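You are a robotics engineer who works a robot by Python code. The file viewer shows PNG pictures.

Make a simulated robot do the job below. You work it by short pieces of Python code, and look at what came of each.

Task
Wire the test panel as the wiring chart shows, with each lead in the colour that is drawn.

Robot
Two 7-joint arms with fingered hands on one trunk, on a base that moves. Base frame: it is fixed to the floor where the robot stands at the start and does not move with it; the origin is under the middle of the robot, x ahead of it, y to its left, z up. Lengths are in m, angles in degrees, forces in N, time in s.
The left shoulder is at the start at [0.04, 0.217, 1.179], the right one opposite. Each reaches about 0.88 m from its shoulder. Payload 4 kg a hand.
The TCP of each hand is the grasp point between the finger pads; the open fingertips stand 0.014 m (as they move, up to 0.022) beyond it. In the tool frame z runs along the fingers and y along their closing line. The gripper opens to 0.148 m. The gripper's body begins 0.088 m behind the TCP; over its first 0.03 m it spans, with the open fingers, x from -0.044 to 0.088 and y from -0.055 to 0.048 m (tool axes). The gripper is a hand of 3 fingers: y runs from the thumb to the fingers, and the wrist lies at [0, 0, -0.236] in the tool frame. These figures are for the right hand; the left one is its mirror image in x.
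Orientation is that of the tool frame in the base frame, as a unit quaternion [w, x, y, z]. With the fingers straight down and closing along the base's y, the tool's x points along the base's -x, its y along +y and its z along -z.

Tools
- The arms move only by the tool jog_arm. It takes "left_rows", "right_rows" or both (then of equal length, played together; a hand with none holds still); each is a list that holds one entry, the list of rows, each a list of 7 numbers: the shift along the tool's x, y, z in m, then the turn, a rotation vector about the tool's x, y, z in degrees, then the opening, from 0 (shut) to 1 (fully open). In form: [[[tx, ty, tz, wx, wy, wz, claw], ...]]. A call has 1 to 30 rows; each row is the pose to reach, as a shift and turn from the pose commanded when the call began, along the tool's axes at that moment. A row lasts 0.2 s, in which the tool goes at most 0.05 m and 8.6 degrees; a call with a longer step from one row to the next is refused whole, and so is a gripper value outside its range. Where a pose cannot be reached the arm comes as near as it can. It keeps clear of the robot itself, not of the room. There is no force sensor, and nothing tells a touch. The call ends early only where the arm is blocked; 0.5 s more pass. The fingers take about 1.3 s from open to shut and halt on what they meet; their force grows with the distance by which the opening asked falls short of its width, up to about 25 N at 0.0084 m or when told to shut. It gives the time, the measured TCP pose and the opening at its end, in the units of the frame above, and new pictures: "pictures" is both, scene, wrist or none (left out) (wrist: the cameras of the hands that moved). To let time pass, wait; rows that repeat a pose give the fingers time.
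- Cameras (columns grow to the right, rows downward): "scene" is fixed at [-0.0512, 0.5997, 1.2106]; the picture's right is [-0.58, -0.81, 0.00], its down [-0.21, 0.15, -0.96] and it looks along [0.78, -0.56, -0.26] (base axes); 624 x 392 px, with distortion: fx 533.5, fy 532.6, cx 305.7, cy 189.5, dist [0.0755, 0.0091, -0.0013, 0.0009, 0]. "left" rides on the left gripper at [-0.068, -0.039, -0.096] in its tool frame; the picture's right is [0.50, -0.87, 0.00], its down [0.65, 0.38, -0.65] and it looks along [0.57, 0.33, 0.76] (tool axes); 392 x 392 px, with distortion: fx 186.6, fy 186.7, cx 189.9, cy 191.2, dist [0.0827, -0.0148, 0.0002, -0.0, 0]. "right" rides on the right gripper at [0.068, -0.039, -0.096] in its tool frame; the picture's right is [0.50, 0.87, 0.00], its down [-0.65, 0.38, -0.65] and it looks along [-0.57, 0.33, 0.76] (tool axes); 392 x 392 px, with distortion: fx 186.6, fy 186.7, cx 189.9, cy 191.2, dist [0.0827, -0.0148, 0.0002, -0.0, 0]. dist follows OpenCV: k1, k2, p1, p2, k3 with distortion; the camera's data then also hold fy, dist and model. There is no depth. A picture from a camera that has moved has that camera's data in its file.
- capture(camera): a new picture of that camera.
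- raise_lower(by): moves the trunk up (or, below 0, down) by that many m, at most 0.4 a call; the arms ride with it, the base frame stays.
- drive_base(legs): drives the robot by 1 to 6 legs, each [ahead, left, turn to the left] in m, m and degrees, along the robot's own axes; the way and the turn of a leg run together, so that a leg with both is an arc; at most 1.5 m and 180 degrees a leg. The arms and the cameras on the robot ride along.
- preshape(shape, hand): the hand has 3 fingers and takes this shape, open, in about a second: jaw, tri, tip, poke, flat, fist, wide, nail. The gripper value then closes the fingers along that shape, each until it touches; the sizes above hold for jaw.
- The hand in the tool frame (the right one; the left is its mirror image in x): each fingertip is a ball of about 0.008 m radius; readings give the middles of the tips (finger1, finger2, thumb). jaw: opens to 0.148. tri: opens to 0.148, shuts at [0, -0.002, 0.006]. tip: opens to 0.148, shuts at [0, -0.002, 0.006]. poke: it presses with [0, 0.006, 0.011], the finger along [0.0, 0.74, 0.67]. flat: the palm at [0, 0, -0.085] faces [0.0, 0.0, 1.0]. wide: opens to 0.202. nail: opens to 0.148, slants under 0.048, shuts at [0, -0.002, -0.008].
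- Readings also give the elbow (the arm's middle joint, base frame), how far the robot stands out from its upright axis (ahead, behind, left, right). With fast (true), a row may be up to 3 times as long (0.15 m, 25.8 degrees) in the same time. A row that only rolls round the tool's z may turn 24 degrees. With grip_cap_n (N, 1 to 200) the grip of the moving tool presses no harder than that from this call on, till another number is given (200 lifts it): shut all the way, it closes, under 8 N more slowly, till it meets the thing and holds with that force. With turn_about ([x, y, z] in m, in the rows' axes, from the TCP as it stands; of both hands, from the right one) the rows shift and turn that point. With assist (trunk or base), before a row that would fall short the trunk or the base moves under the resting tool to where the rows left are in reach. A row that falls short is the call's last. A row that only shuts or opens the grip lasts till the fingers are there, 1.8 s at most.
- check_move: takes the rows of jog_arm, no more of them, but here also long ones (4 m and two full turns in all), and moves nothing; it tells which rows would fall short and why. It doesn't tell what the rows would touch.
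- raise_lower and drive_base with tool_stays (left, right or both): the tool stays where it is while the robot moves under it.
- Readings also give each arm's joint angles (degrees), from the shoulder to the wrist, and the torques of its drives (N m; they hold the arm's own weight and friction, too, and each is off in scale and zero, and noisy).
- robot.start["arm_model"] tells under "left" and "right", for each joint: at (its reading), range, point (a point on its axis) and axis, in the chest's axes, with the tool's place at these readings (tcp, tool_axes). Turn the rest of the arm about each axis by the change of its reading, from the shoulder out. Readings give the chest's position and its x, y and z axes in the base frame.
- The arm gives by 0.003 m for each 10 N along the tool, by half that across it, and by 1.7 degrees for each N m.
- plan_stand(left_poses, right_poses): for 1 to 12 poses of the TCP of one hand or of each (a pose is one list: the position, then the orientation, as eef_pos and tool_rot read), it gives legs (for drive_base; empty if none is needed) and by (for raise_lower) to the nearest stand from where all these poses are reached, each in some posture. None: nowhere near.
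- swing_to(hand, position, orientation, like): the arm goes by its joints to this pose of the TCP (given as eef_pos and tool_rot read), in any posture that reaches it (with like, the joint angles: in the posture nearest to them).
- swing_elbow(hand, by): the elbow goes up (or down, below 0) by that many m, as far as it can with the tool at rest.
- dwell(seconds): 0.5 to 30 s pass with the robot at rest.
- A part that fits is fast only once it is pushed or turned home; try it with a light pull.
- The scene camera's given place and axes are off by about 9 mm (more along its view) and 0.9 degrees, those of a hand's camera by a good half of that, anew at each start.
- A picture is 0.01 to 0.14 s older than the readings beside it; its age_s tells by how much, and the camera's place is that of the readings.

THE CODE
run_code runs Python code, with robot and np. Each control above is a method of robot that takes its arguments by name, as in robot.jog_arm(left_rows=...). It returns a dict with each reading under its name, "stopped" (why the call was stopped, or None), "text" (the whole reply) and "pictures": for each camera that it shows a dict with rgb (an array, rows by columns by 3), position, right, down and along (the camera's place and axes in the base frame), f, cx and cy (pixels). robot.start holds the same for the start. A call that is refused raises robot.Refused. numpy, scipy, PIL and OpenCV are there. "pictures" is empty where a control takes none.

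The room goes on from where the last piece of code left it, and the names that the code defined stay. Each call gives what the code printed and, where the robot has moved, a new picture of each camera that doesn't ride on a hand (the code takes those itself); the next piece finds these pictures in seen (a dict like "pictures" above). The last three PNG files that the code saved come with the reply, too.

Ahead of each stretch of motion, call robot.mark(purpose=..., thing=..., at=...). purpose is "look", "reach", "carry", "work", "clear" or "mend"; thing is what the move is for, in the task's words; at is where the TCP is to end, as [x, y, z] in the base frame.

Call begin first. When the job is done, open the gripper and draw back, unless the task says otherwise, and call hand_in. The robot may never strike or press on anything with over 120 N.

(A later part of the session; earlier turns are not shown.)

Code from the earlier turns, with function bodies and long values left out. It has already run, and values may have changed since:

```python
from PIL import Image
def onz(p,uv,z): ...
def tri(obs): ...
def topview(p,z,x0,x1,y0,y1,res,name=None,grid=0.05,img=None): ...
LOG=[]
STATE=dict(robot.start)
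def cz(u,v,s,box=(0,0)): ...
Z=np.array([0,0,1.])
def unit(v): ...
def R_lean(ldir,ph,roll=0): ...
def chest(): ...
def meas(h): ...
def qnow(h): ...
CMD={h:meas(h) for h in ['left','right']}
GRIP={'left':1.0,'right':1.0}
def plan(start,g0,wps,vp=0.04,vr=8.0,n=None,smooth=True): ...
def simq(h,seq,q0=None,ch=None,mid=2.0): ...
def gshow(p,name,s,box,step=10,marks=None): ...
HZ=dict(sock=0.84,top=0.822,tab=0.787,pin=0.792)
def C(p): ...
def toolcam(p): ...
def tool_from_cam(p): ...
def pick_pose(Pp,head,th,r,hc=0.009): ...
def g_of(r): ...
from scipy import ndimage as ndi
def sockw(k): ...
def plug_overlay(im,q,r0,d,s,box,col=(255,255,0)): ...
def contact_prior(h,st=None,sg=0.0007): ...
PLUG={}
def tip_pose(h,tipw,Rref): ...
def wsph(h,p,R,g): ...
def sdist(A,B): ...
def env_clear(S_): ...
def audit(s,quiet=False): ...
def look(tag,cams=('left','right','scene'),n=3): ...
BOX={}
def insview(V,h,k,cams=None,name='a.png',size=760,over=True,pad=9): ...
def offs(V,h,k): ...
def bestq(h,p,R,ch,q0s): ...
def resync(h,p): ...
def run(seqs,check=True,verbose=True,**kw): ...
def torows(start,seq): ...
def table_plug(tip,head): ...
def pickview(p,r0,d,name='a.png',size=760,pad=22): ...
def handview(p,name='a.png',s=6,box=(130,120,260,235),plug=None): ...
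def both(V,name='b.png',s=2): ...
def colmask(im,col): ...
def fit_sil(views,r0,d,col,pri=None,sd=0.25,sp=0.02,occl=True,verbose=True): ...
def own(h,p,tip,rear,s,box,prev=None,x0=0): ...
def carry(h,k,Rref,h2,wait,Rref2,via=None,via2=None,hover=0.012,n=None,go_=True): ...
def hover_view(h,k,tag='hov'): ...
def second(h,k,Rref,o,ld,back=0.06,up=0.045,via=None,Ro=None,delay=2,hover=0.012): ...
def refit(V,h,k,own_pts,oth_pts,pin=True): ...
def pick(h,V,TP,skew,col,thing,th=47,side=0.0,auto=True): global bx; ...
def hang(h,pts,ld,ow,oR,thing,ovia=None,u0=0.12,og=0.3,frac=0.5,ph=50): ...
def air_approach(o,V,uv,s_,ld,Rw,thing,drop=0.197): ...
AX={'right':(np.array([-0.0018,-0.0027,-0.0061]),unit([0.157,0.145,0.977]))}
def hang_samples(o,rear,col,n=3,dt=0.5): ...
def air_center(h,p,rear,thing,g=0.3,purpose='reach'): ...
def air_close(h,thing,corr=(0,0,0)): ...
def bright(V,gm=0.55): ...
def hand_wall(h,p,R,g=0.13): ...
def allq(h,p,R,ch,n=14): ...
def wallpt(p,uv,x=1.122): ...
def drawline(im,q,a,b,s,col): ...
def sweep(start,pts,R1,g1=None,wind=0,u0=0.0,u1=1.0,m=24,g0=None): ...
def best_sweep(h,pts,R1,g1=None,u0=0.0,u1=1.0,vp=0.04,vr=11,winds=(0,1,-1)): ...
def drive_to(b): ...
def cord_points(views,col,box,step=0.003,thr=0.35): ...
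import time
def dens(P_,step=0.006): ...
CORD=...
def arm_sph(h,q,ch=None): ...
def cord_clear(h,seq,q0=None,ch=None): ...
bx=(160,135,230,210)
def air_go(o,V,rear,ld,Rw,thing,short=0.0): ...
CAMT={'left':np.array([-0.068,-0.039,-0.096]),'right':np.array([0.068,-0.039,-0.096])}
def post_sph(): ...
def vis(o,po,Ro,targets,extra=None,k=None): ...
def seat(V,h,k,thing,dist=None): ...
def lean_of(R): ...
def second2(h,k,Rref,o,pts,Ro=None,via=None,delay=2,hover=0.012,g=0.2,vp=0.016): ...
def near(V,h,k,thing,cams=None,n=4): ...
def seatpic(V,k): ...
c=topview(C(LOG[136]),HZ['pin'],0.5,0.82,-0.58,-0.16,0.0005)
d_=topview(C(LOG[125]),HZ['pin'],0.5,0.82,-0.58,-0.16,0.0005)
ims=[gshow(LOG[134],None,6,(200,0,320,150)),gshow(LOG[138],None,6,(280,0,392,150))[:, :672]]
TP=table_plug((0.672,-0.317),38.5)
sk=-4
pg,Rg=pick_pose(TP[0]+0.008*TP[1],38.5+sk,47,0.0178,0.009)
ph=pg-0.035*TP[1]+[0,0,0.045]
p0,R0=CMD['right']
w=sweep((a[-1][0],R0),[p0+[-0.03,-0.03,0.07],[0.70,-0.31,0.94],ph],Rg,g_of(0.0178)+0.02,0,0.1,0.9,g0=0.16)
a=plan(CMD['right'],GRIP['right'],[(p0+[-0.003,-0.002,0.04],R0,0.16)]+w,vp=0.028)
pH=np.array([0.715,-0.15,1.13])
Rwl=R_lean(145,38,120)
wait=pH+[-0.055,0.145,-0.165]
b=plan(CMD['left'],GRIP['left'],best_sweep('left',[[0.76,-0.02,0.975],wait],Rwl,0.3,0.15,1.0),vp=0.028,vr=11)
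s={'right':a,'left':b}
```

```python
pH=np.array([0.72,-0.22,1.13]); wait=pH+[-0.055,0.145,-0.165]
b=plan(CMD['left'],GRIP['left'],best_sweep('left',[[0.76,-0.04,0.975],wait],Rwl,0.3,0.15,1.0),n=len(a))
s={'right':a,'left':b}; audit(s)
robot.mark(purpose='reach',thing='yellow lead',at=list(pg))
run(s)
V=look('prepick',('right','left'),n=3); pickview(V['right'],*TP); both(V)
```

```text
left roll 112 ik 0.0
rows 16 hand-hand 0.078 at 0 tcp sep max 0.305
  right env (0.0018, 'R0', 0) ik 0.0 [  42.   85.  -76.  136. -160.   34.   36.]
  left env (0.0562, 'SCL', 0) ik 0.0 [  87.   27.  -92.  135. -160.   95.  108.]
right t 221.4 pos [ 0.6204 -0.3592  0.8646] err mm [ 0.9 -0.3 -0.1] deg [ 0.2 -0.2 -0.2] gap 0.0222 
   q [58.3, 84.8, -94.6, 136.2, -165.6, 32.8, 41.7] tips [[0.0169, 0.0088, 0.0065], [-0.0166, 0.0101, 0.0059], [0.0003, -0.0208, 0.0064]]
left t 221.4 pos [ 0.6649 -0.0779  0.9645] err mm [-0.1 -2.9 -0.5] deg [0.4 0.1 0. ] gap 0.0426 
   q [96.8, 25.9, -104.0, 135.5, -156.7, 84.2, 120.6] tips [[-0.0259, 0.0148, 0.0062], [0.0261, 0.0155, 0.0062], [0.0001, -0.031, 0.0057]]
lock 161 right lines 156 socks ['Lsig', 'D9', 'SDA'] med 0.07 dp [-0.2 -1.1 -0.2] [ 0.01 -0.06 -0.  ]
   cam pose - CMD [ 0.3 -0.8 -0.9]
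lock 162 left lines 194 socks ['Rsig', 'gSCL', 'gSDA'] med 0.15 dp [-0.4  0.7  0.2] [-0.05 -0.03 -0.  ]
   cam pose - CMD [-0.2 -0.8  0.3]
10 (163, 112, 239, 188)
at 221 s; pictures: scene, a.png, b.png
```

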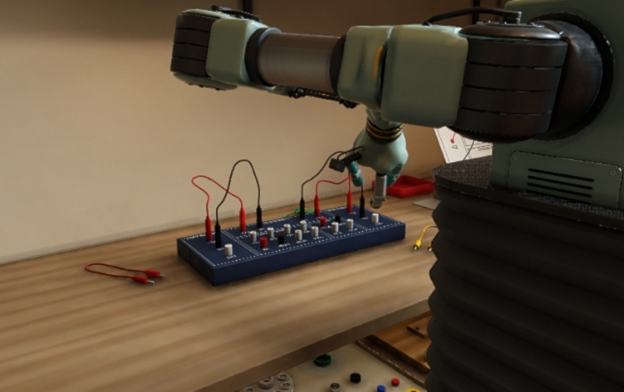

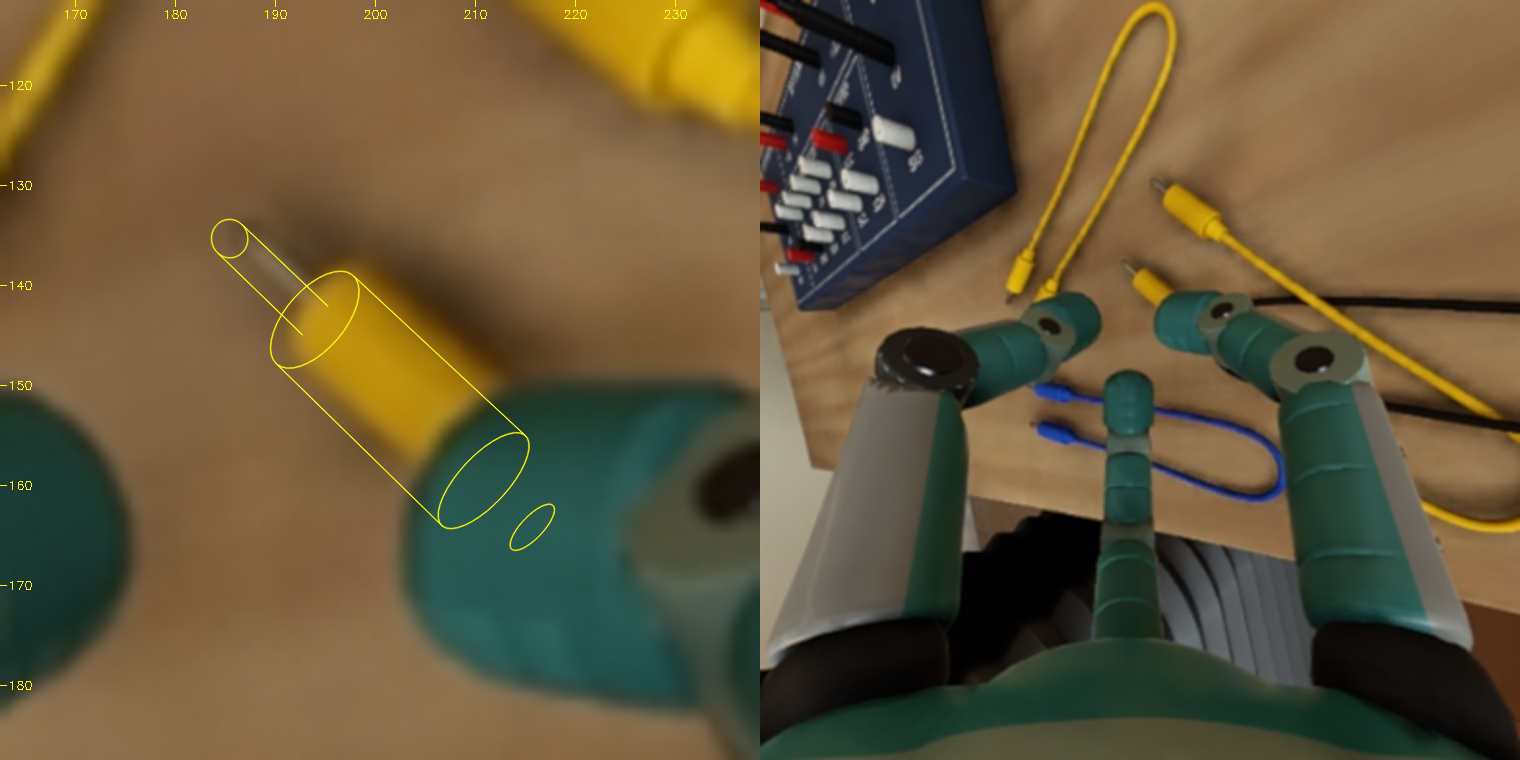

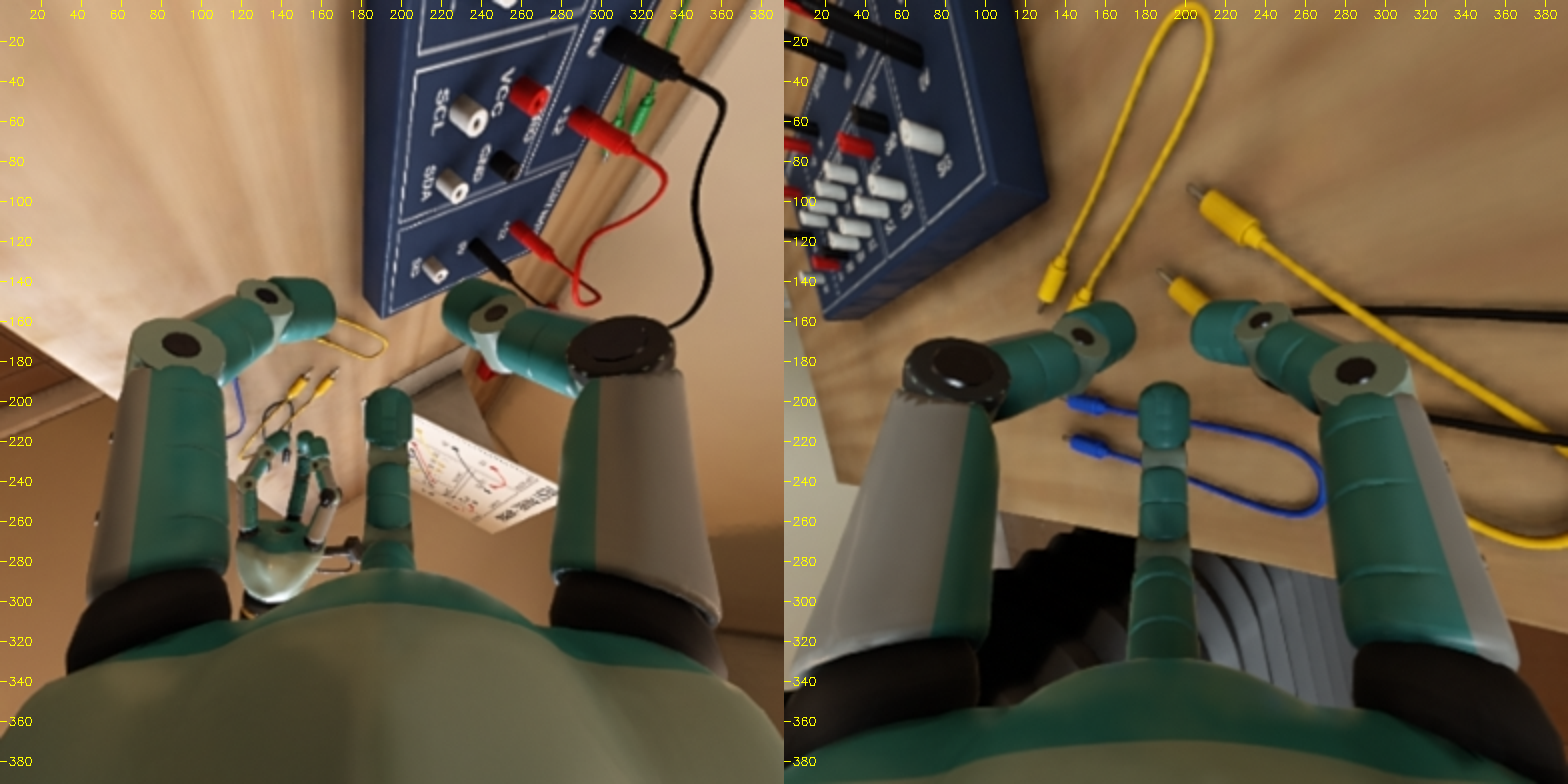

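```python
tabpri=lambda r,d:np.array([(r[2]-HZ['pin'])/0.0002,d[2]/0.005])
q=C(V['right']); a=onz(q,np.array(cz(236,226,10,(163,112))),HZ['pin'])[0]; print(a)
TP=fit_sil([q],*TP,'yellow',pri=tabpri,sp=0.003,sd=0.03); print(TP[0]+0.042*TP[1],np.degrees(np.arctan2(TP[1][1],TP[1][0])))
p2=pick('right',V,TP,sk,'yellow','yellow lead')
```

```text
[ 0.6714 -0.3194  0.8054]
sil fit rear [ 0.6395 -0.3463  0.8054] d [0.778 0.628 0.   ]
[ 0.6722 -0.3199  0.8054] 38.89734184914565
lock 163 right lines 84 socks [] med 0.09 dp [ 0.6 -0.6  0.1] [-0.02 -0.05 -0.01]
   cam pose - CMD [0.4 1.1 0.1]
plug rear in tool (by pose) [ 1.2 17.9  2. ] [[0.0157, 0.0083, 0.006], [-0.0152, 0.0095, 0.0065], [-0.0005, -0.0176, 0.0064]]
pinch along 9.0 lateral 0.2 height 9.2 mm
[[0.0102, 0.003, 0.0031], [-0.0105, 0.0016, 0.0029], [-0.0002, -0.0042, 0.0009]] 0.0121
sil fit rear [-0.0008  0.0139  0.0001] d [ 0.035 -0.734  0.678]
at 225 s; pictures: scene, a.png
```

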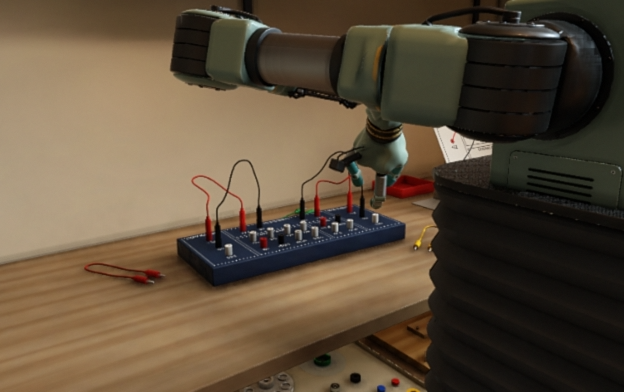

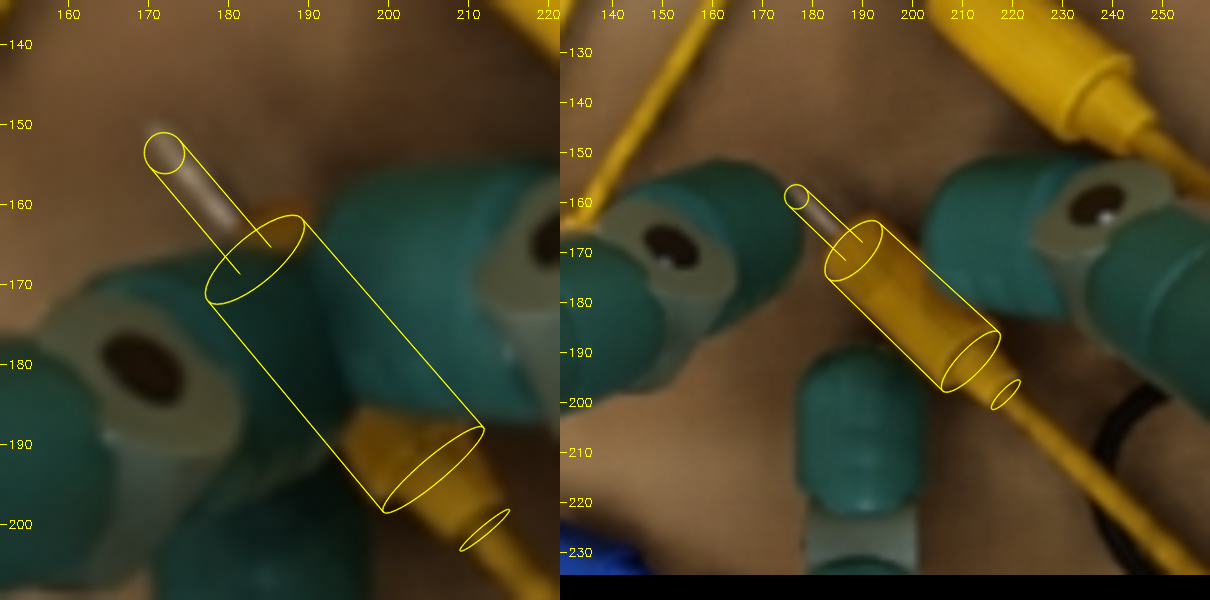

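```python
own('right',p2,(168,150),(435,465),8,bx,prev=PLUG['right'])
p0,R0=CMD['right']
wr=best_sweep('right',[p0+[0,0,0.05],[0.665,-0.345,1.0],[0.685,-0.335,1.125]],R_lean(250,50),0,0.15,1.9)
a=plan(CMD['right'],0,wr,vp=0.02,vr=9); s={'right':a}; audit(s); print(simq('right',a)[0][::3].round(0))
print(robot.check_move(right_rows=[torows(CMD['right'],a)])['text'][:300])
```

```text
rear [-0.8 14.1  0.7] d [ 0.034 -0.73   0.682] phi 47.0 tipball [  0.6 -15.3  28.1] sd 1.04 res [-0.  -0.  -0.   0.1 -0.1  0.1 -0.   0.1  0.1  0.   0.1  0.3]
right roll 156 ik 0.0
rows 18 hand-hand 0.194 at 9 tcp sep max 0.306
  right env (0.0106, 'tab', 0) ik 0.4 [  71.   72.  -44.  121. -101.   83.   60.]
[[  29.   75.  -64.  129. -160.   37.   29.]
 [  27.   78.  -52.  134. -147.   44.   24.]
 [  32.   79.  -44.  134. -130.   49.   28.]
 [  39.   80.  -39.  132. -116.   57.   34.]
 [  50.   77.  -38.  129. -108.   69.   43.]
 [  64.   74.  -41.  123. -103.   79.   55.]]
every row is in reach
right fingertips at the last pose, as now bent (base frame): [[0.68, -0.337, 1.116], [0.69, -0.327, 1.131], [0.688, -0.336, 1.125]]
at 225 s; pictures: scene
```

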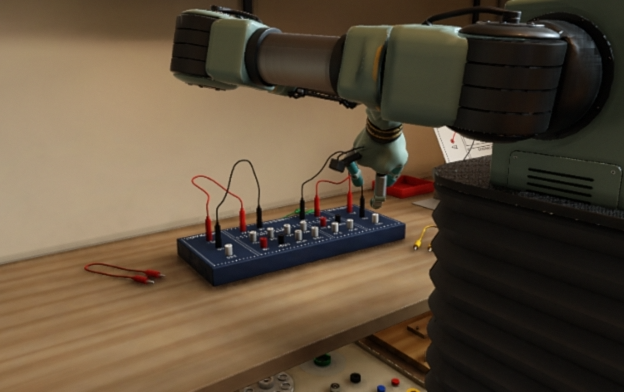

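```python
robot.mark(purpose='carry',thing='yellow lead',at=list(pH))
run(s); V=look('lift',('left','right'),n=1); both(V)
```

```text
right t 229.0 pos [ 0.6849 -0.3355  1.1262] err mm [-0.1 -0.5  1.2] deg [ 0.1 -0.1  0.1] gap 0.0122 
   q [75.3, 74.0, -49.0, 121.6, -98.8, 79.9, 61.3] tips [[0.009, 0.0038, 0.0034], [-0.0101, 0.0005, 0.0029], [0.0003, -0.0035, 0.0004]]
lock 165 left lines 193 socks ['Rsig', 'gSCL', 'gSDA'] med 0.15 dp [-0.3  0.7  0.2] [-0.06 -0.02 -0.  ]
   cam pose - CMD [-0.5 -0.6 -0. ]
lock 166 right lines 165 socks ['Lsig', 'Rsig', 'D5', 'D6', 'D9', 'SDA', 'SCL', 'gG', 'gSDA'] med 0.19 dp [-0.3 -1.   0.2] [-0.03  0.06 -0.01]
   cam pose - CMD [ 0. -1.  1.]
at 230 s; pictures: scene, b.png
```

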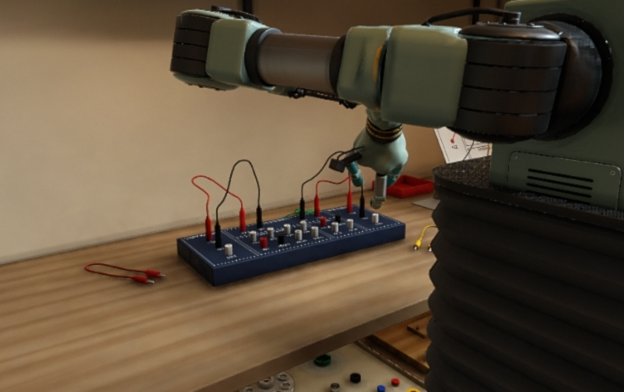

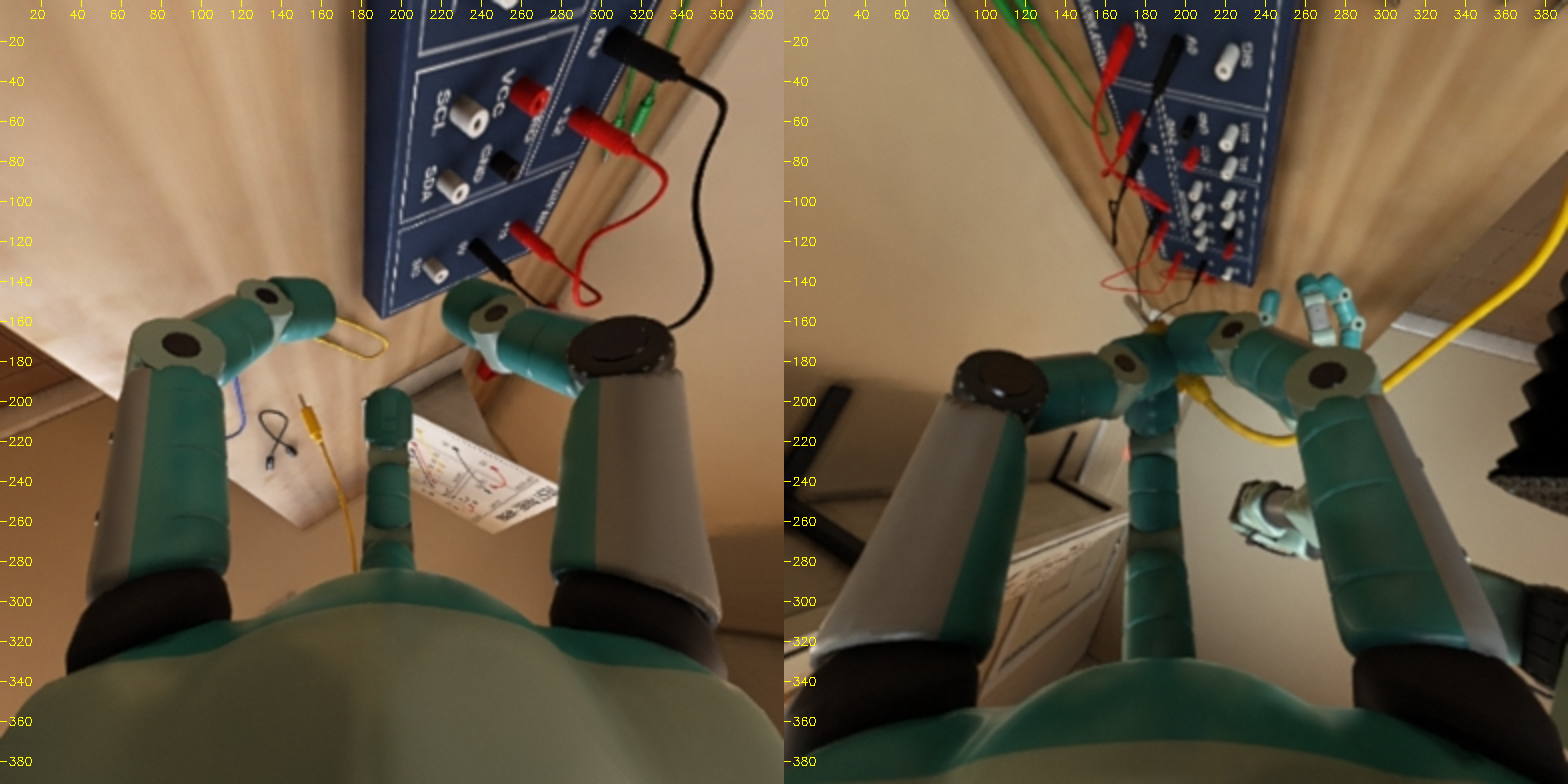

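```python
resync('right',V['right'])
wr=best_sweep('right',[pH],R_lean(250,50),0,0,1.0); s={'right':plan(CMD['right'],0,wr,vp=0.02,vr=10)}; audit(s)
run(s); time.sleep(3.3)
V=look('hang5',('left','right','scene'),n=1); both(V)
```

```text
right roll 81 ik 0.0
rows 10 hand-hand 0.151 at 9 tcp sep max 0.303
  right env (0.244, 'R0', 9) ik 0.0 [ 83.  56. -60. 111. -94.  77. 144.]
right t 235.7 pos [ 0.7216 -0.2177  1.1289] err mm [ 1.6  2.3 -1.1] deg [ 0.2  0.3 -0.1] gap 0.0122 
   q [75.7, 52.7, -48.4, 112.1, -101.2, 85.6, 143.5] tips [[0.009, 0.0038, 0.0034], [-0.0101, 0.0005, 0.0029], [0.0003, -0.0035, 0.0004]]
lock 167 left lines 194 socks ['Rsig', 'gV', 'gSCL', 'gSDA'] med 0.15 dp [-0.3  0.2  0.1] [-0.09 -0.02 -0.05]
   cam pose - CMD [ 0.  -0.8 -0.3]
lock 168 right lines 264 socks ['Lsig', 'Rsig', 'D3', 'D9', 'SDA', 'SCL', 'gG', 'gSDA'] med 0.22 dp [-1.2  0.4  0.1] [0.04 0.04 0.02]
   cam pose - CMD [ 0.6  1.3 -0.8]
at 239 s; pictures: scene, b.png
```

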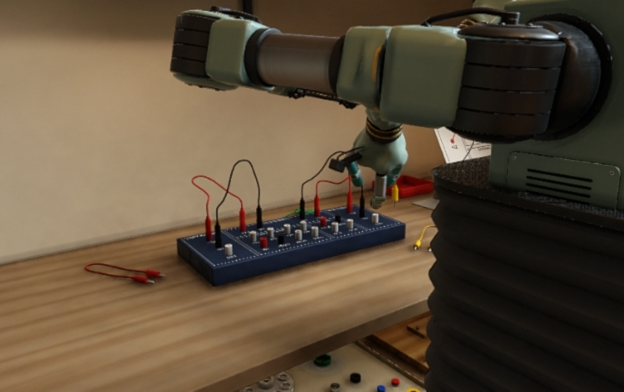

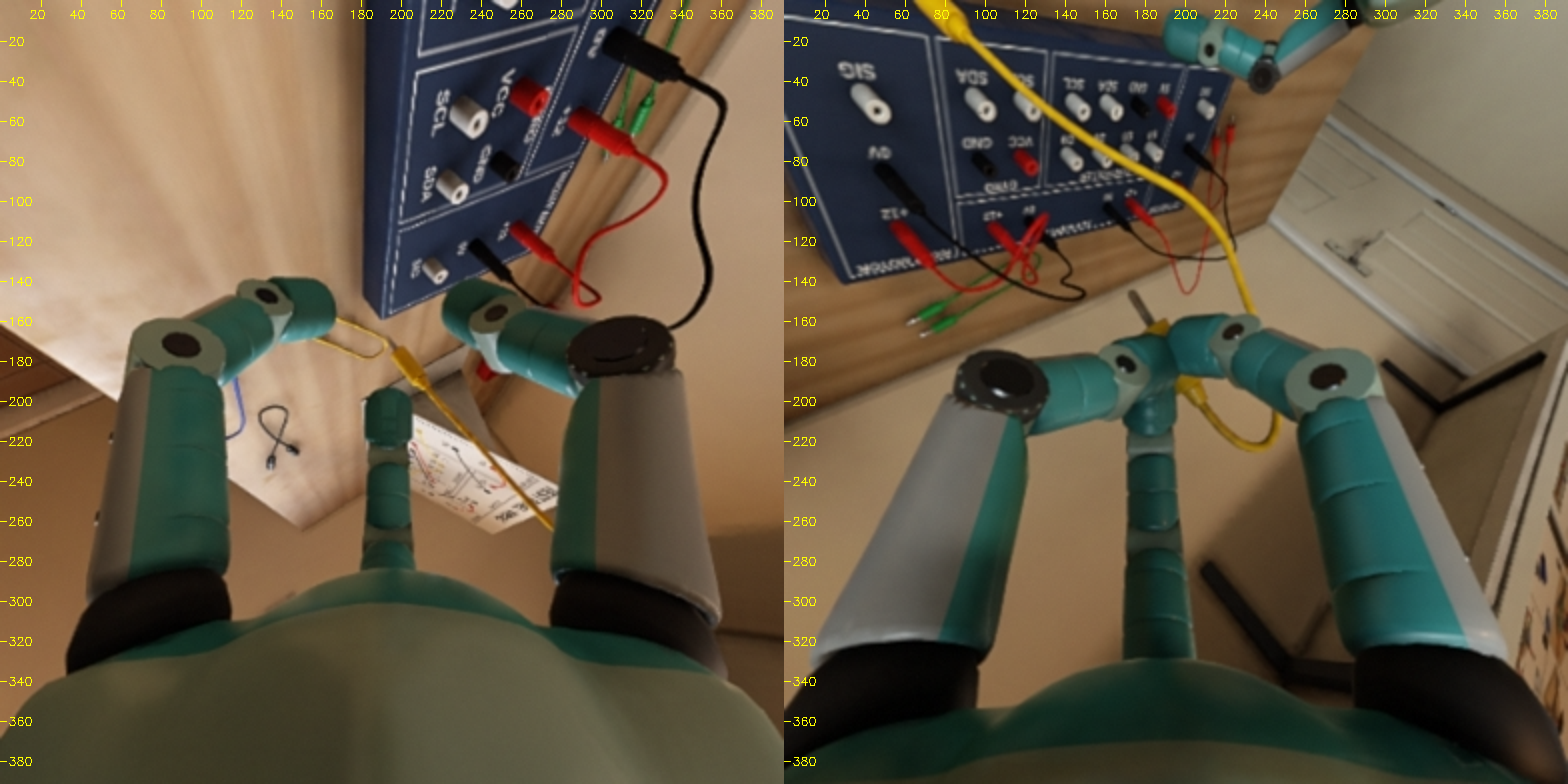

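```python
V1=V; V=look('hang5',('left','right','scene'),n=1); print(STATE['t'])
def hangpic(V,bl,br,bs): Image.fromarray(np.hstack([gshow(V['left'],None,10,(*bl,bl[0]+60,bl[1]+60)),gshow(V['right'],None,10,(*br,br[0]+60,br[1]+60)),gshow(V['scene'],None,10,(*bs,bs[0]+60,bs[1]+60))])).save('a.png')
hangpic(V,(175,150),(50,0),(365,160))
for VV in (V1,V):
    m=colmask(VV['left']['rgb'],'yellow')[172:196,194:216]; print(ndi.center_of_mass(m))
```

```text
lock 170 left lines 195 socks ['Rsig', 'gV', 'gG', 'gSCL', 'gSDA'] med 0.15 dp [-0.3  0.2  0.1] [-0.09 -0.03 -0.04]
   cam pose - CMD [ 0.  -0.8 -0.3]
lock 171 right lines 261 socks ['Lsig', 'Rsig', 'D3', 'D9', 'SDA', 'SCL', 'gG', 'gSDA'] med 0.23 dp [-1.2  0.4  0.1] [0.04 0.04 0.02]
   cam pose - CMD [ 0.6  1.3 -0.8]
235.7
(np.float64(12.030931825715193), np.float64(11.235759184905486))
(np.float64(11.44631308906856), np.float64(11.650812966969834))
at 239 s; pictures: a.png
```

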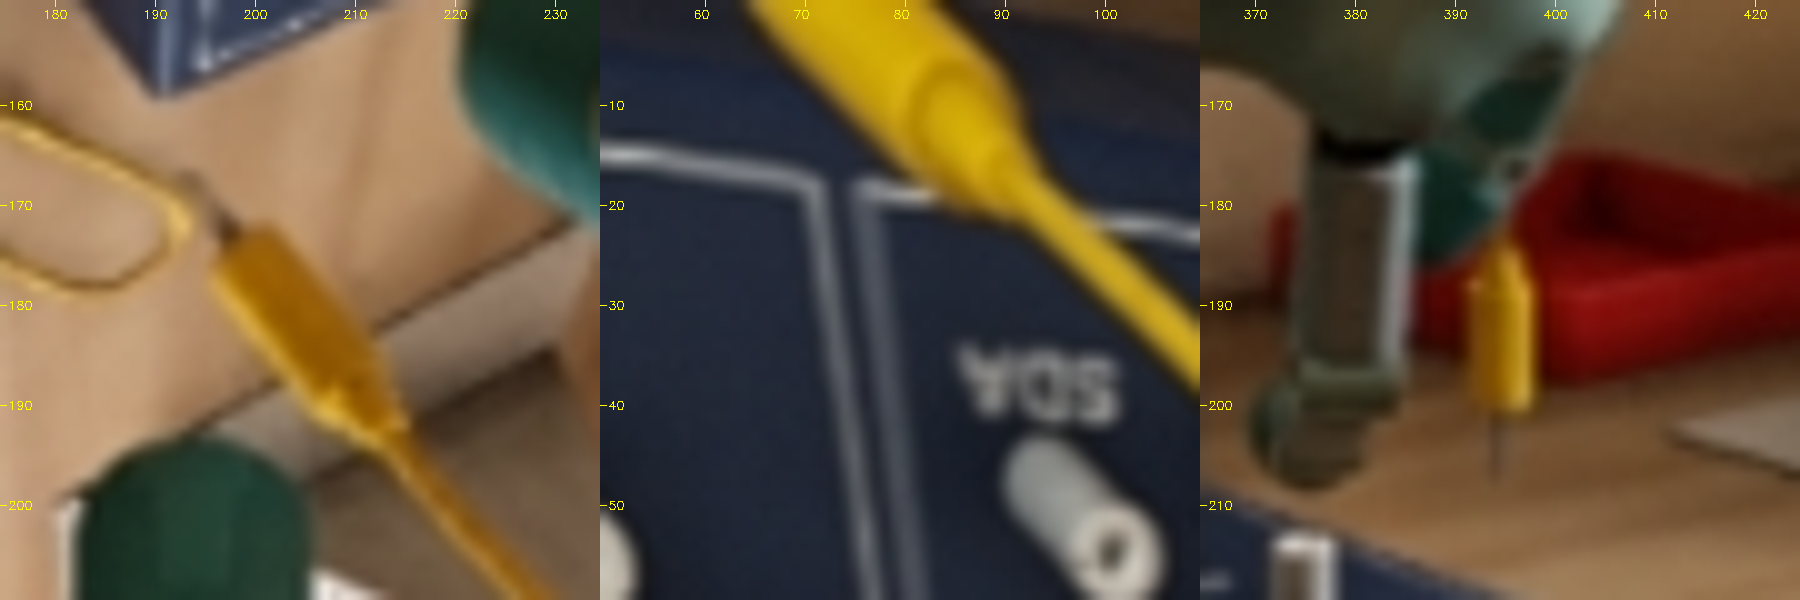

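```python
Cs=[C(V[c]) for c in ('left','right','scene')]
rr=tri(list(zip(Cs,[(209.5,188.3),(85.5,12),(394.6,188)]))); print(rr, rr[0]-meas('right')[0]); print(tri([(Cs[0],(199,174.5)),(Cs[2],(394.6,200.3))]))
rear=rr[0]
W=air_go('left',V,rear,145,Rwl,'free yellow plug')
def roundpic(o,W,rear,col):
    t,R=tool_from_cam(W[o]); pr=(R.T@(rear-t),R.T@(-Z)); print(pr); tc=toolcam(W[o])
    f=fit_sil([tc],*pr,col,sd=0.03,sp=0.004); u=unit(f[0]-tc['position']); r_est=f[0]+0.6*((pr[0]-f[0])@u)*u
    im=handview(W[o],None,6,plug=pr); plug_overlay(im,tc,*f,6,(130,120,260,235),(0,255,255))
    Image.fromarray(np.hstack([im,np.array(Image.fromarray(W[o]['rgb']).resize((690,690),Image.BICUBIC))])).save('a.png')
    corr=R@(r_est-np.array([-0.0045*(1 if o=='right' else -1),-0.0026,-0.0040])); print('est',r_est,'corr',corr); return corr
corr=roundpic('left',W,rear,'yellow')
```

```text
(array([ 0.7095, -0.1774,  0.9353]), [array([-0.1,  0.2]), array([-0. ,  0.1]), array([-0.1,  0.1])]) [-0.0121  0.0403 -0.1936]
(array([ 0.7106, -0.1798,  0.9083]), [array([0., 0.]), array([-0.,  0.])])
rows 9 hand-hand 0.093 at 8 tcp sep max 0.224
  left env (0.0773, 'panel', 8) ik 6.6 [  87.   11.  -99.  115. -159.   84.  114.]
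lock 173 left lines 131 socks ['Rsig'] med 0.09 dp [ 0.6 -2.1  0.6] [-0.04 -0.01 -0.01]
   cam pose - CMD [ 1.  -1.6 -0.3]
(array([ 0.0034, -0.0029, -0.0043]), array([-0.5329,  0.3139,  0.7858]))
sil fit rear [ 0.0074 -0.0022  0.0031] d [-0.522  0.33   0.787]
est [ 0.0046 -0.0035 -0.0008] corr [ 0.0024 -0.0008 -0.0022]
at 242 s; pictures: scene, a.png
```

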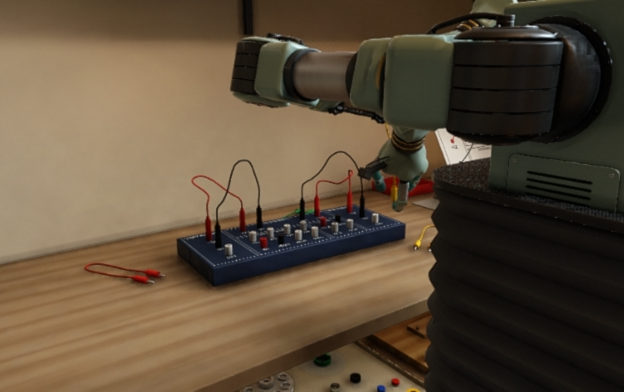

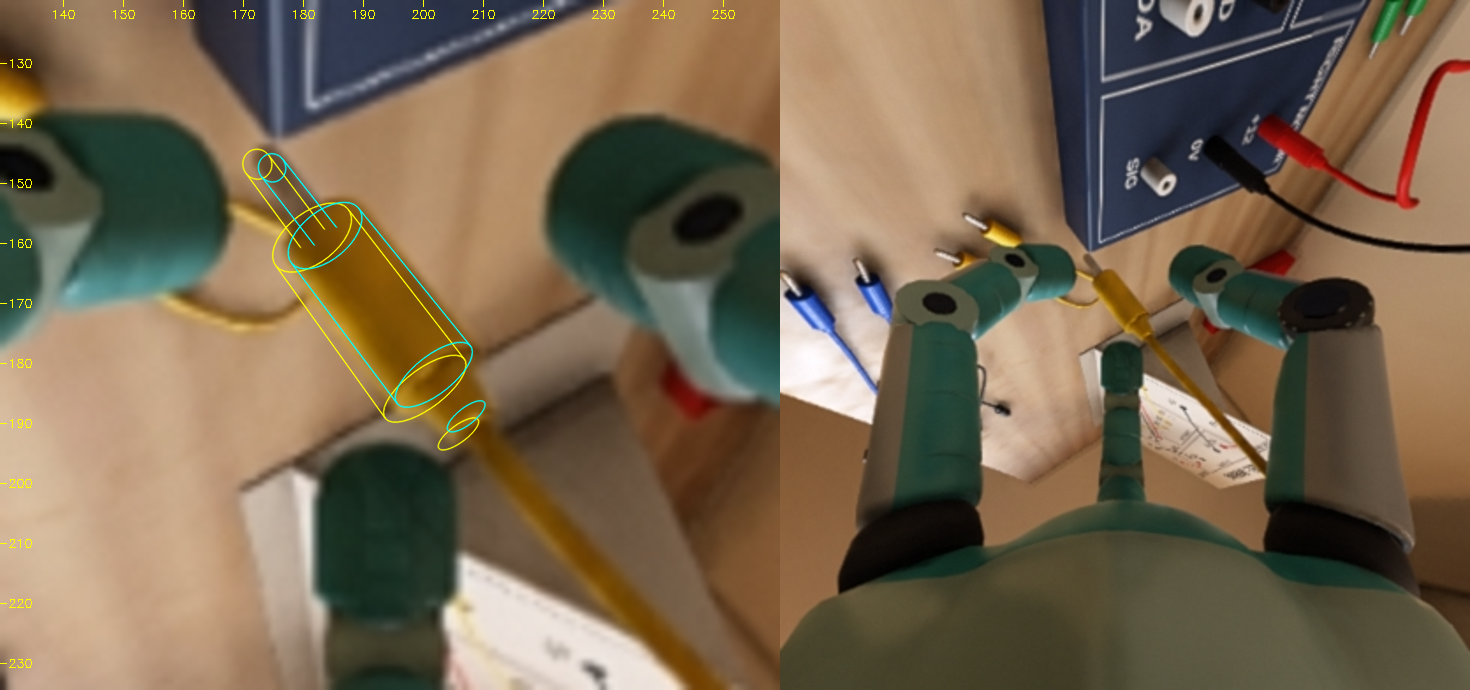

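```python
p3=air_close('left','free yellow plug',0.7*corr)
bxl=(160,135,230,210)
PLUG['left']=fit_sil([toolcam(p3)],*AX['left'],'yellow',pri=contact_prior('left'),sp=0.002,sd=0.1)
im1=handview(p3,None,8,bxl,PLUG['left']); Image.fromarray(np.hstack([im1,handview(p3,None,8,bxl)])).save('a.png')
```

```text
[[-0.0075, 0.0056, 0.0021], [0.0069, 0.0056, 0.0017], [-0.0002, -0.0145, 0.0026]] 0.0215
sil fit rear [ 0.0014 -0.0021 -0.0065] d [-0.134  0.356  0.925]
at 243 s; pictures: scene, a.png
```

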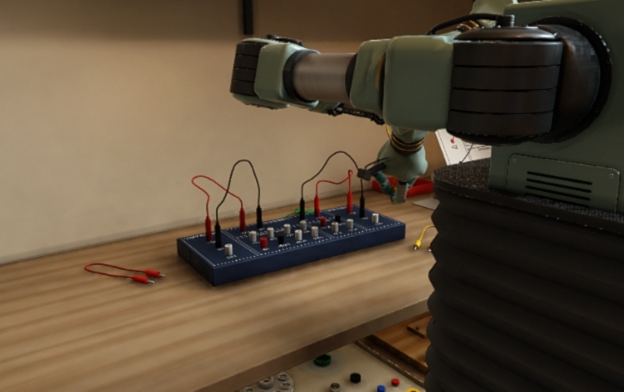

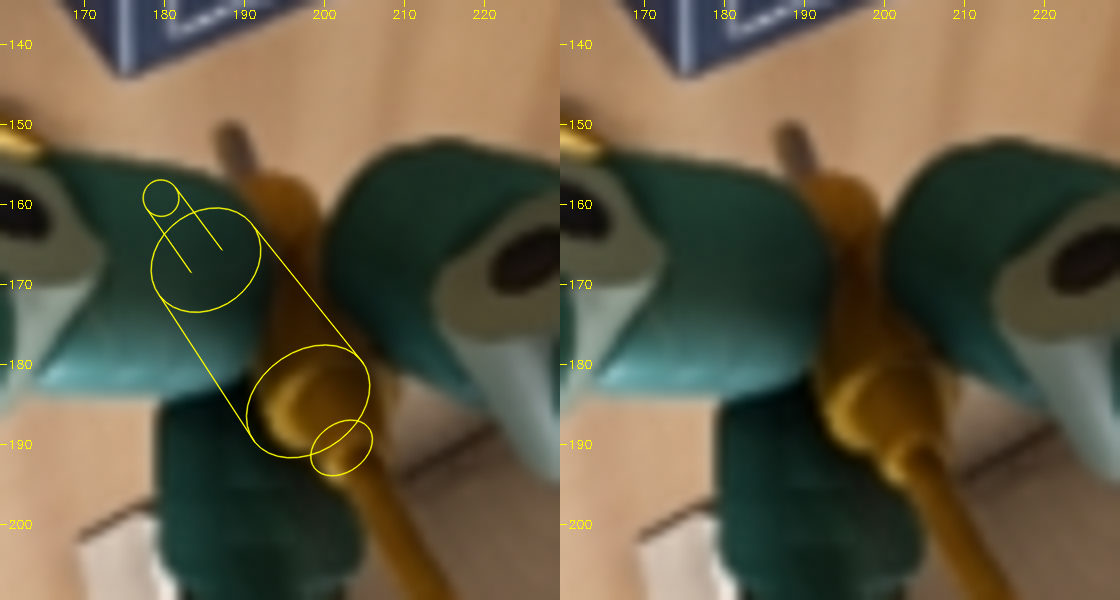

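```python
own('left',p3,(230,142),(325,400),8,bxl,prev=AX['left'])
own('right',V['right'],cz(*( (np.array([174.6,147.5])-np.array(bx[:2])+0.5)*8),8,bx) and ((174.6-bx[0]+.5)*8,(147.5-bx[1]+.5)*8),((201.5-bx[0]+.5)*8,(191.5-bx[1]+.5)*8),8,bx) if False else None
handview(V['right'],'a.png',8,bx,PLUG['right'])
for k in ('D5','Lsig'):
  for ld in range(220,265,5):
    pr_,Rr_=tip_pose('right',sockw(k)+[0,0,-0.017],R_lean(ld,50)); 
    print(k,ld,env_clear(wsph('right',pr_,Rr_,0.0)),env_clear(wsph('right',pr_+[0,0,0.003],Rr_,0.18)),bestq('right',pr_,Rr_,chest(),[qnow('right')]))
```

```text
rear [ 1.6 -3.7 -6.9] d [-0.17   0.162  0.972] phi 13.6 tipball [-5.2  2.8 32.2] sd 1.0 res [ 0.1 -0.   0.  -0.2  0.1  0.9 -0.3  0.3 -0.1 -0.1 -0.5 -0.4]
D5 220 {'tab': 0.0485, 'wall': 0.2549, 'SDA': -0.0052} {'tab': 0.0451, 'wall': 0.2478, 'SDA': -0.0092} None
D5 225 {'tab': 0.0485, 'wall': 0.2521, 'SDA': -0.0048} {'tab': 0.0451, 'wall': 0.2454, 'SDA': -0.0081} None
D5 230 {'tab': 0.0485, 'wall': 0.2482, 'SDA': -0.0026} {'tab': 0.0451, 'wall': 0.2432, 'SDA': -0.0042} None
D5 235 {'tab': 0.0485, 'wall': 0.2444, 'D5': -0.0004} {'tab': 0.0451, 'wall': 0.2403, 'SDA': 0.0004} [  55.    9.  -61.   82. -152.   67.  166.]
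D5 240 {'tab': 0.0485, 'wall': 0.2407, 'D5': -0.0004} {'tab': 0.0451, 'wall': 0.2365, 'SCL': 0.0012} [  59.   11.  -66.   79. -141.   62.  162.]
D5 245 {'tab': 0.0485, 'wall': 0.2372, 'D6': -0.002} {'tab': 0.0451, 'wall': 0.233, 'D6': -0.0019} [  61.   11.  -68.   76. -132.   59.  154.]
D5 250 {'tab': 0.0485, 'wall': 0.2339, 'D6': -0.0052} {'tab': 0.0451, 'wall': 0.2296, 'D6': -0.0051} [  63.   11.  -69.   72. -123.   58.  144.]
D5 255 {'tab': 0.0485, 'wall': 0.2307, 'D6': -0.0081} {'tab': 0.0451, 'wall': 0.2265, 'D6': -0.0083} [  65.   10.  -70.   68. -114.   59.  134.]
D5 260 {'tab': 0.0485, 'wall': 0.2278, 'D6': -0.0087} {'tab': 0.0451, 'wall': 0.2236, 'D6': -0.0104} [  66.    9.  -70.   62. -107.   61.  122.]
Lsig 220 {'tab': 0.0485, 'wall': 0.2912, 'Lsig': -0.0004} {'tab': 0.0451, 'wall': 0.2841, 'panel': 0.0059} None
Lsig 225 {'tab': 0.0485, 'wall': 0.2884, 'Lsig': -0.0004} {'tab': 0.0451, 'wall': 0.2817, 'panel': 0.0059} None
Lsig 230 {'tab': 0.0485, 'wall': 0.2845, 'Lsig': -0.0004} {'tab': 0.0451, 'wall': 0.2795, 'panel': 0.0059} None
Lsig 235 {'tab': 0.0485, 'wall': 0.2807, 'Lsig': -0.0004} {'tab': 0.0451, 'wall': 0.2766, 'panel': 0.0059} None
Lsig 240 {'tab': 0.0485, 'wall': 0.2771, 'Lsig': -0.0004} {'tab': 0.0451, 'wall': 0.2728, 'panel': 0.0059} [  57.   -5.  -64.   72. -155.   66.  167.]
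Lsig 245 {'tab': 0.0485, 'wall': 0.2735, 'Lsig': -0.0004} {'tab': 0.0451, 'wall': 0.2693, 'panel': 0.0059} [  60.   -4.  -69.   70. -144.   61.  163.]
Lsig 250 {'tab': 0.0485, 'wall': 0.2702, 'Lsig': -0.0004} {'tab': 0.0451, 'wall': 0.2659, '5V': 0.0026} [  63.   -3.  -71.   67. -134.   57.  156.]
Lsig 255 {'tab': 0.0485, 'wall': 0.2671, '5V': -0.0008} {'tab': 0.0451, 'wall': 0.2628, '5V': -0.0021} [  65.   -3.  -73.   63. -124.   56.  146.]
Lsig 260 {'tab': 0.0485, 'wall': 0.2642, '5V': -0.0029} {'tab': 0.0451, 'wall': 0.26, '5V': -0.0053} [  66.   -4.  -73.   58. -115.   56.  135.]
at 243 s; pictures: a.png
```

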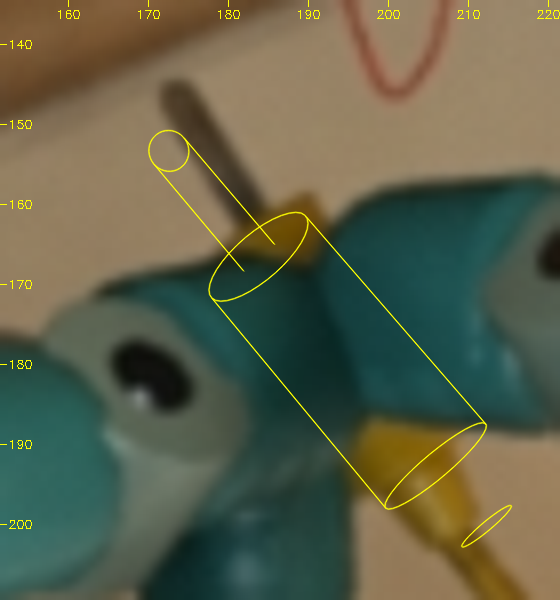

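```python
own('right',V['right'],(178,98),(422,468),8,bx)
for ld in (240,245,250):
    pr_,Rr_=tip_pose('right',sockw('Lsig')+[0,0,-0.017],R_lean(ld,50)); 
    print(ld,lean_of(Rr_)%360,env_clear(wsph('right',pr_+[0,0,0.003],Rr_,0.18)),bestq('right',pr_,Rr_,chest(),[qnow('right')]))
for ld in (145,160,175):
    pl_,Rl_=tip_pose('left',sockw('D5')+[0,0,-0.016],R_lean(ld,20,120)); print(ld,lean_of(Rl_),env_clear(wsph('left',pl_,Rl_,0.16)),bestq('left',pl_,Rl_,chest(),[qnow('left')])); cord_clear('left',[(pl_,Rl_,0.16)]*2)
pl_,Rl_=tip_pose('left',sockw('D5')+[0,0,0.012],R_lean(160,20,120)); ex=wsph('left',pl_,Rl_,0)
for wt in ([0.745,-0.03,0.90],[0.76,-0.06,0.90],[0.78,-0.08,0.90],[0.79,-0.05,0.905],[0.73,-0.02,0.89],[0.76,-0.09,0.89]):
    pr_,Rr_=tip_pose('right',wt,R_lean(245,50)); print(wt,vis('right',pr_,Rr_,[sockw('D5'),sockw('D5')+[0,0,0.014]],ex,'D5'),round(sdist(ex,wsph('right',pr_,Rr_,0)),3),(pr_+Rr_@CAMT['right']).round(3))
print((pl_+Rl_@CAMT['left']).round(3))
```

```text
rear [-2.  13.   1.8] d [ 0.201 -0.743  0.639] phi 50.3 tipball [  6.  -16.9  27.5] sd 1.13 res [ 0.2  1.1 -1.3 -1.3 -2.   0.2  3.3 -0.3 -0.9 -0.6 -0.5  0.6]
240 230.27586942812445 {'tab': 0.045, 'wall': 0.2794, 'Lsig': 0.0055} None
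245 235.2758694281245 {'tab': 0.045, 'wall': 0.2777, '5V': 0.0054} [  56.   -4.  -67.   75. -159.   62.  163.]
250 240.27586942812448 {'tab': 0.045, 'wall': 0.2746, '5V': 0.0002} [  59.   -2.  -70.   73. -148.   57.  158.]
145 158.1278291963773 {'tab': 0.0564, 'wall': 0.2278, 'D5': 0.0068} [  93.   24. -111.   80. -111.   71.   62.]
left cords {'redL': (0.028, 0, 23), 'blkL': (0.018, 0, 31), 'redR': (0.12, 1, 6), 'blkR': (0.098, 0, 6)}
160 173.1278291963773 {'tab': 0.0564, 'wall': 0.2352, 'D5': 0.0068} [  93.   23. -109.   80. -117.   75.   79.]
left cords {'redL': (0.034, 0, 23), 'blkL': (0.033, 0, 27), 'redR': (0.115, 0, 6), 'blkR': (0.088, 1, 6)}
175 -171.8721708036227 {'tab': 0.0564, 'wall': 0.2442, 'D5': 0.0068} [  92.   21. -108.   79. -121.   81.   93.]
left cords {'redL': (0.043, 1, 23), 'blkL': (0.035, 0, 27), 'redR': (0.115, 1, 6), 'blkR': (0.08, 0, 6)}
[0.745, -0.03, 0.9] [(0.012, 14, 0.27), (0.009, 12, 0.27)] 0.064 [ 0.633 -0.097  0.95 ]
[0.76, -0.06, 0.9] [(0.019, 18, 0.28), (0.014, 17, 0.27)] 0.077 [ 0.648 -0.127  0.95 ]
[0.78, -0.08, 0.9] [(0.022, 23, 0.28), (0.015, 22, 0.27)] 0.08 [ 0.668 -0.147  0.95 ]
[0.79, -0.05, 0.905] [(0.024, 23, 0.25), (0.014, 21, 0.25)] 0.049 [ 0.678 -0.117  0.955]
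[0.73, -0.02, 0.89] [(0.003, 11, 0.27), (-0.0, 8, 0.27)] 0.069 [ 0.618 -0.087  0.94 ]
[0.76, -0.09, 0.89] [(0.018, 20, 0.29), (0.013, 19, 0.29)] 0.101 [ 0.648 -0.157  0.94 ]
[0.805 0.124 0.99 ]
at 243 s; pictures: none, as the robot has not moved
```

```python
s=carry('left','D5',R_lean(152,20,120),'right',[0.765,-0.07,0.90],R_lean(247,50),via=[[0.745,-0.04,0.94],[0.805,0.03,0.94]],via2=[[0.745,-0.15,1.06],[0.76,-0.09,0.97]])
n=len(s['left']); w2=best_sweep('right',[[0.745,-0.15,1.06],[0.76,-0.09,0.97],s['right'][-1][0]],s['right'][-1][1],0,0,0.9); s['right']=plan(CMD['right'],0,w2,n=n); audit(s)
for h in s: cord_clear(h,s[h])
print([round(float(np.linalg.norm(a[0]-b[0])),3) for a,b in zip(s['left'],s['right'])], len(s['left']),len(s['right']))
```

```text
left roll -5 ik 0.0
right roll -7 ik 0.0
rows 16 hand-hand 0.019 at 8 tcp sep max 0.2
  left env (0.0295, 'D5', 15) ik 0.0 [  93.   25. -105.   81. -117.   79.   67.]
  right env (0.0578, 'gSCL', 12) ik 0.0 [  50.   29.  -52.  112. -146.   77.  150.]
right roll -7 ik 0.0
rows 16 hand-hand 0.052 at 8 tcp sep max 0.202
  left env (0.0295, 'D5', 15) ik 0.0 [  93.   25. -105.   81. -117.   79.   67.]
  right env (0.0578, 'gSCL', 15) ik 0.0 [  49.   29.  -51.  112. -147.   77.  150.]
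left cords {'redL': (0.043, 15, 22), 'blkL': (0.026, 13, 24), 'redR': (0.07, 1, 22), 'blkR': (0.099, 15, 6)}
right cords {'redL': (0.196, 15, 9), 'blkL': (0.166, 15, 9), 'redR': (0.038, 15, 15), 'blkR': (0.076, 13, 15)}
[0.202, 0.191, 0.181, 0.171, 0.163, 0.155, 0.149, 0.143, 0.14, 0.139, 0.139, 0.142, 0.145, 0.149, 0.15, 0.149] 16 16
at 243 s; pictures: none, as the robot has not moved
```

```python
def hov(h,k,n=5):
    o='right' if h=='left' else 'left'; V=look('hov',(h,o),n=n); offs(V,h,k); BOX.clear(); insview(bright(V,0.7),h,k,[h,o],'b.png',size=700,over=False); insview(bright(V,0.7),h,k,[h,o],size=700); both(V,'c.png'); return V
robot.mark(purpose='carry',thing='yellow lead',at=list(s['left'][-1][0]))
run(s); V=hov('left','D5')
```

```text
left t 247.9 pos [0.8418 0.0447 0.9024] err mm [1.7 0.6 0.4] deg [ 0.  -0.3  0.1] gap 0.0181 
   q [94.4, 25.1, -106.5, 83.0, -116.5, 77.8, 69.7] tips [[-0.0072, 0.0055, 0.0022], [0.0063, 0.0061, 0.0023], [-0.0001, -0.0141, 0.0036]]
right t 247.9 pos [ 0.7613 -0.0788  0.9333] err mm [0.4 0.2 2. ] deg [ 0.   0.  -0.3] gap 0.0006 
   q [58.2, 34.2, -64.7, 113.6, -142.6, 66.1, 162.5] tips [[0.0062, 0.0043, 0.0023], [-0.0043, 0.0039, 0.0057], [0.0006, -0.0046, 0.0046]]
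lock 175 left lines 196 socks ['D3', '5V', 'gSDA'] med 0.25 dp [-0.8  0.3  0.3] [-0.02  0.05  0.03]
   cam pose - CMD [ 0.9  1.3 -0. ]
lock 176 right lines 215 socks ['Lsig', 'D3', 'D5', 'SDA', 'SCL'] med 0.1 dp [-0.3  0.4  0.3] [ 0.03  0.02 -0.01]
   cam pose - CMD [-0.8  1.2 -0.2]
tip ball - hole (mm) [ 1.08  1.3  12.01] tilt [ 0.4 -0.1]
{'left': (10, (161, 137, 225, 201), 0), 'right': (13, (193, 121, 245, 173), 700)}
{'left': (10, (161, 137, 225, 201), 0), 'right': (13, (193, 121, 245, 173), 700)}
at 248 s; pictures: scene, b.png, a.png, c.png
```

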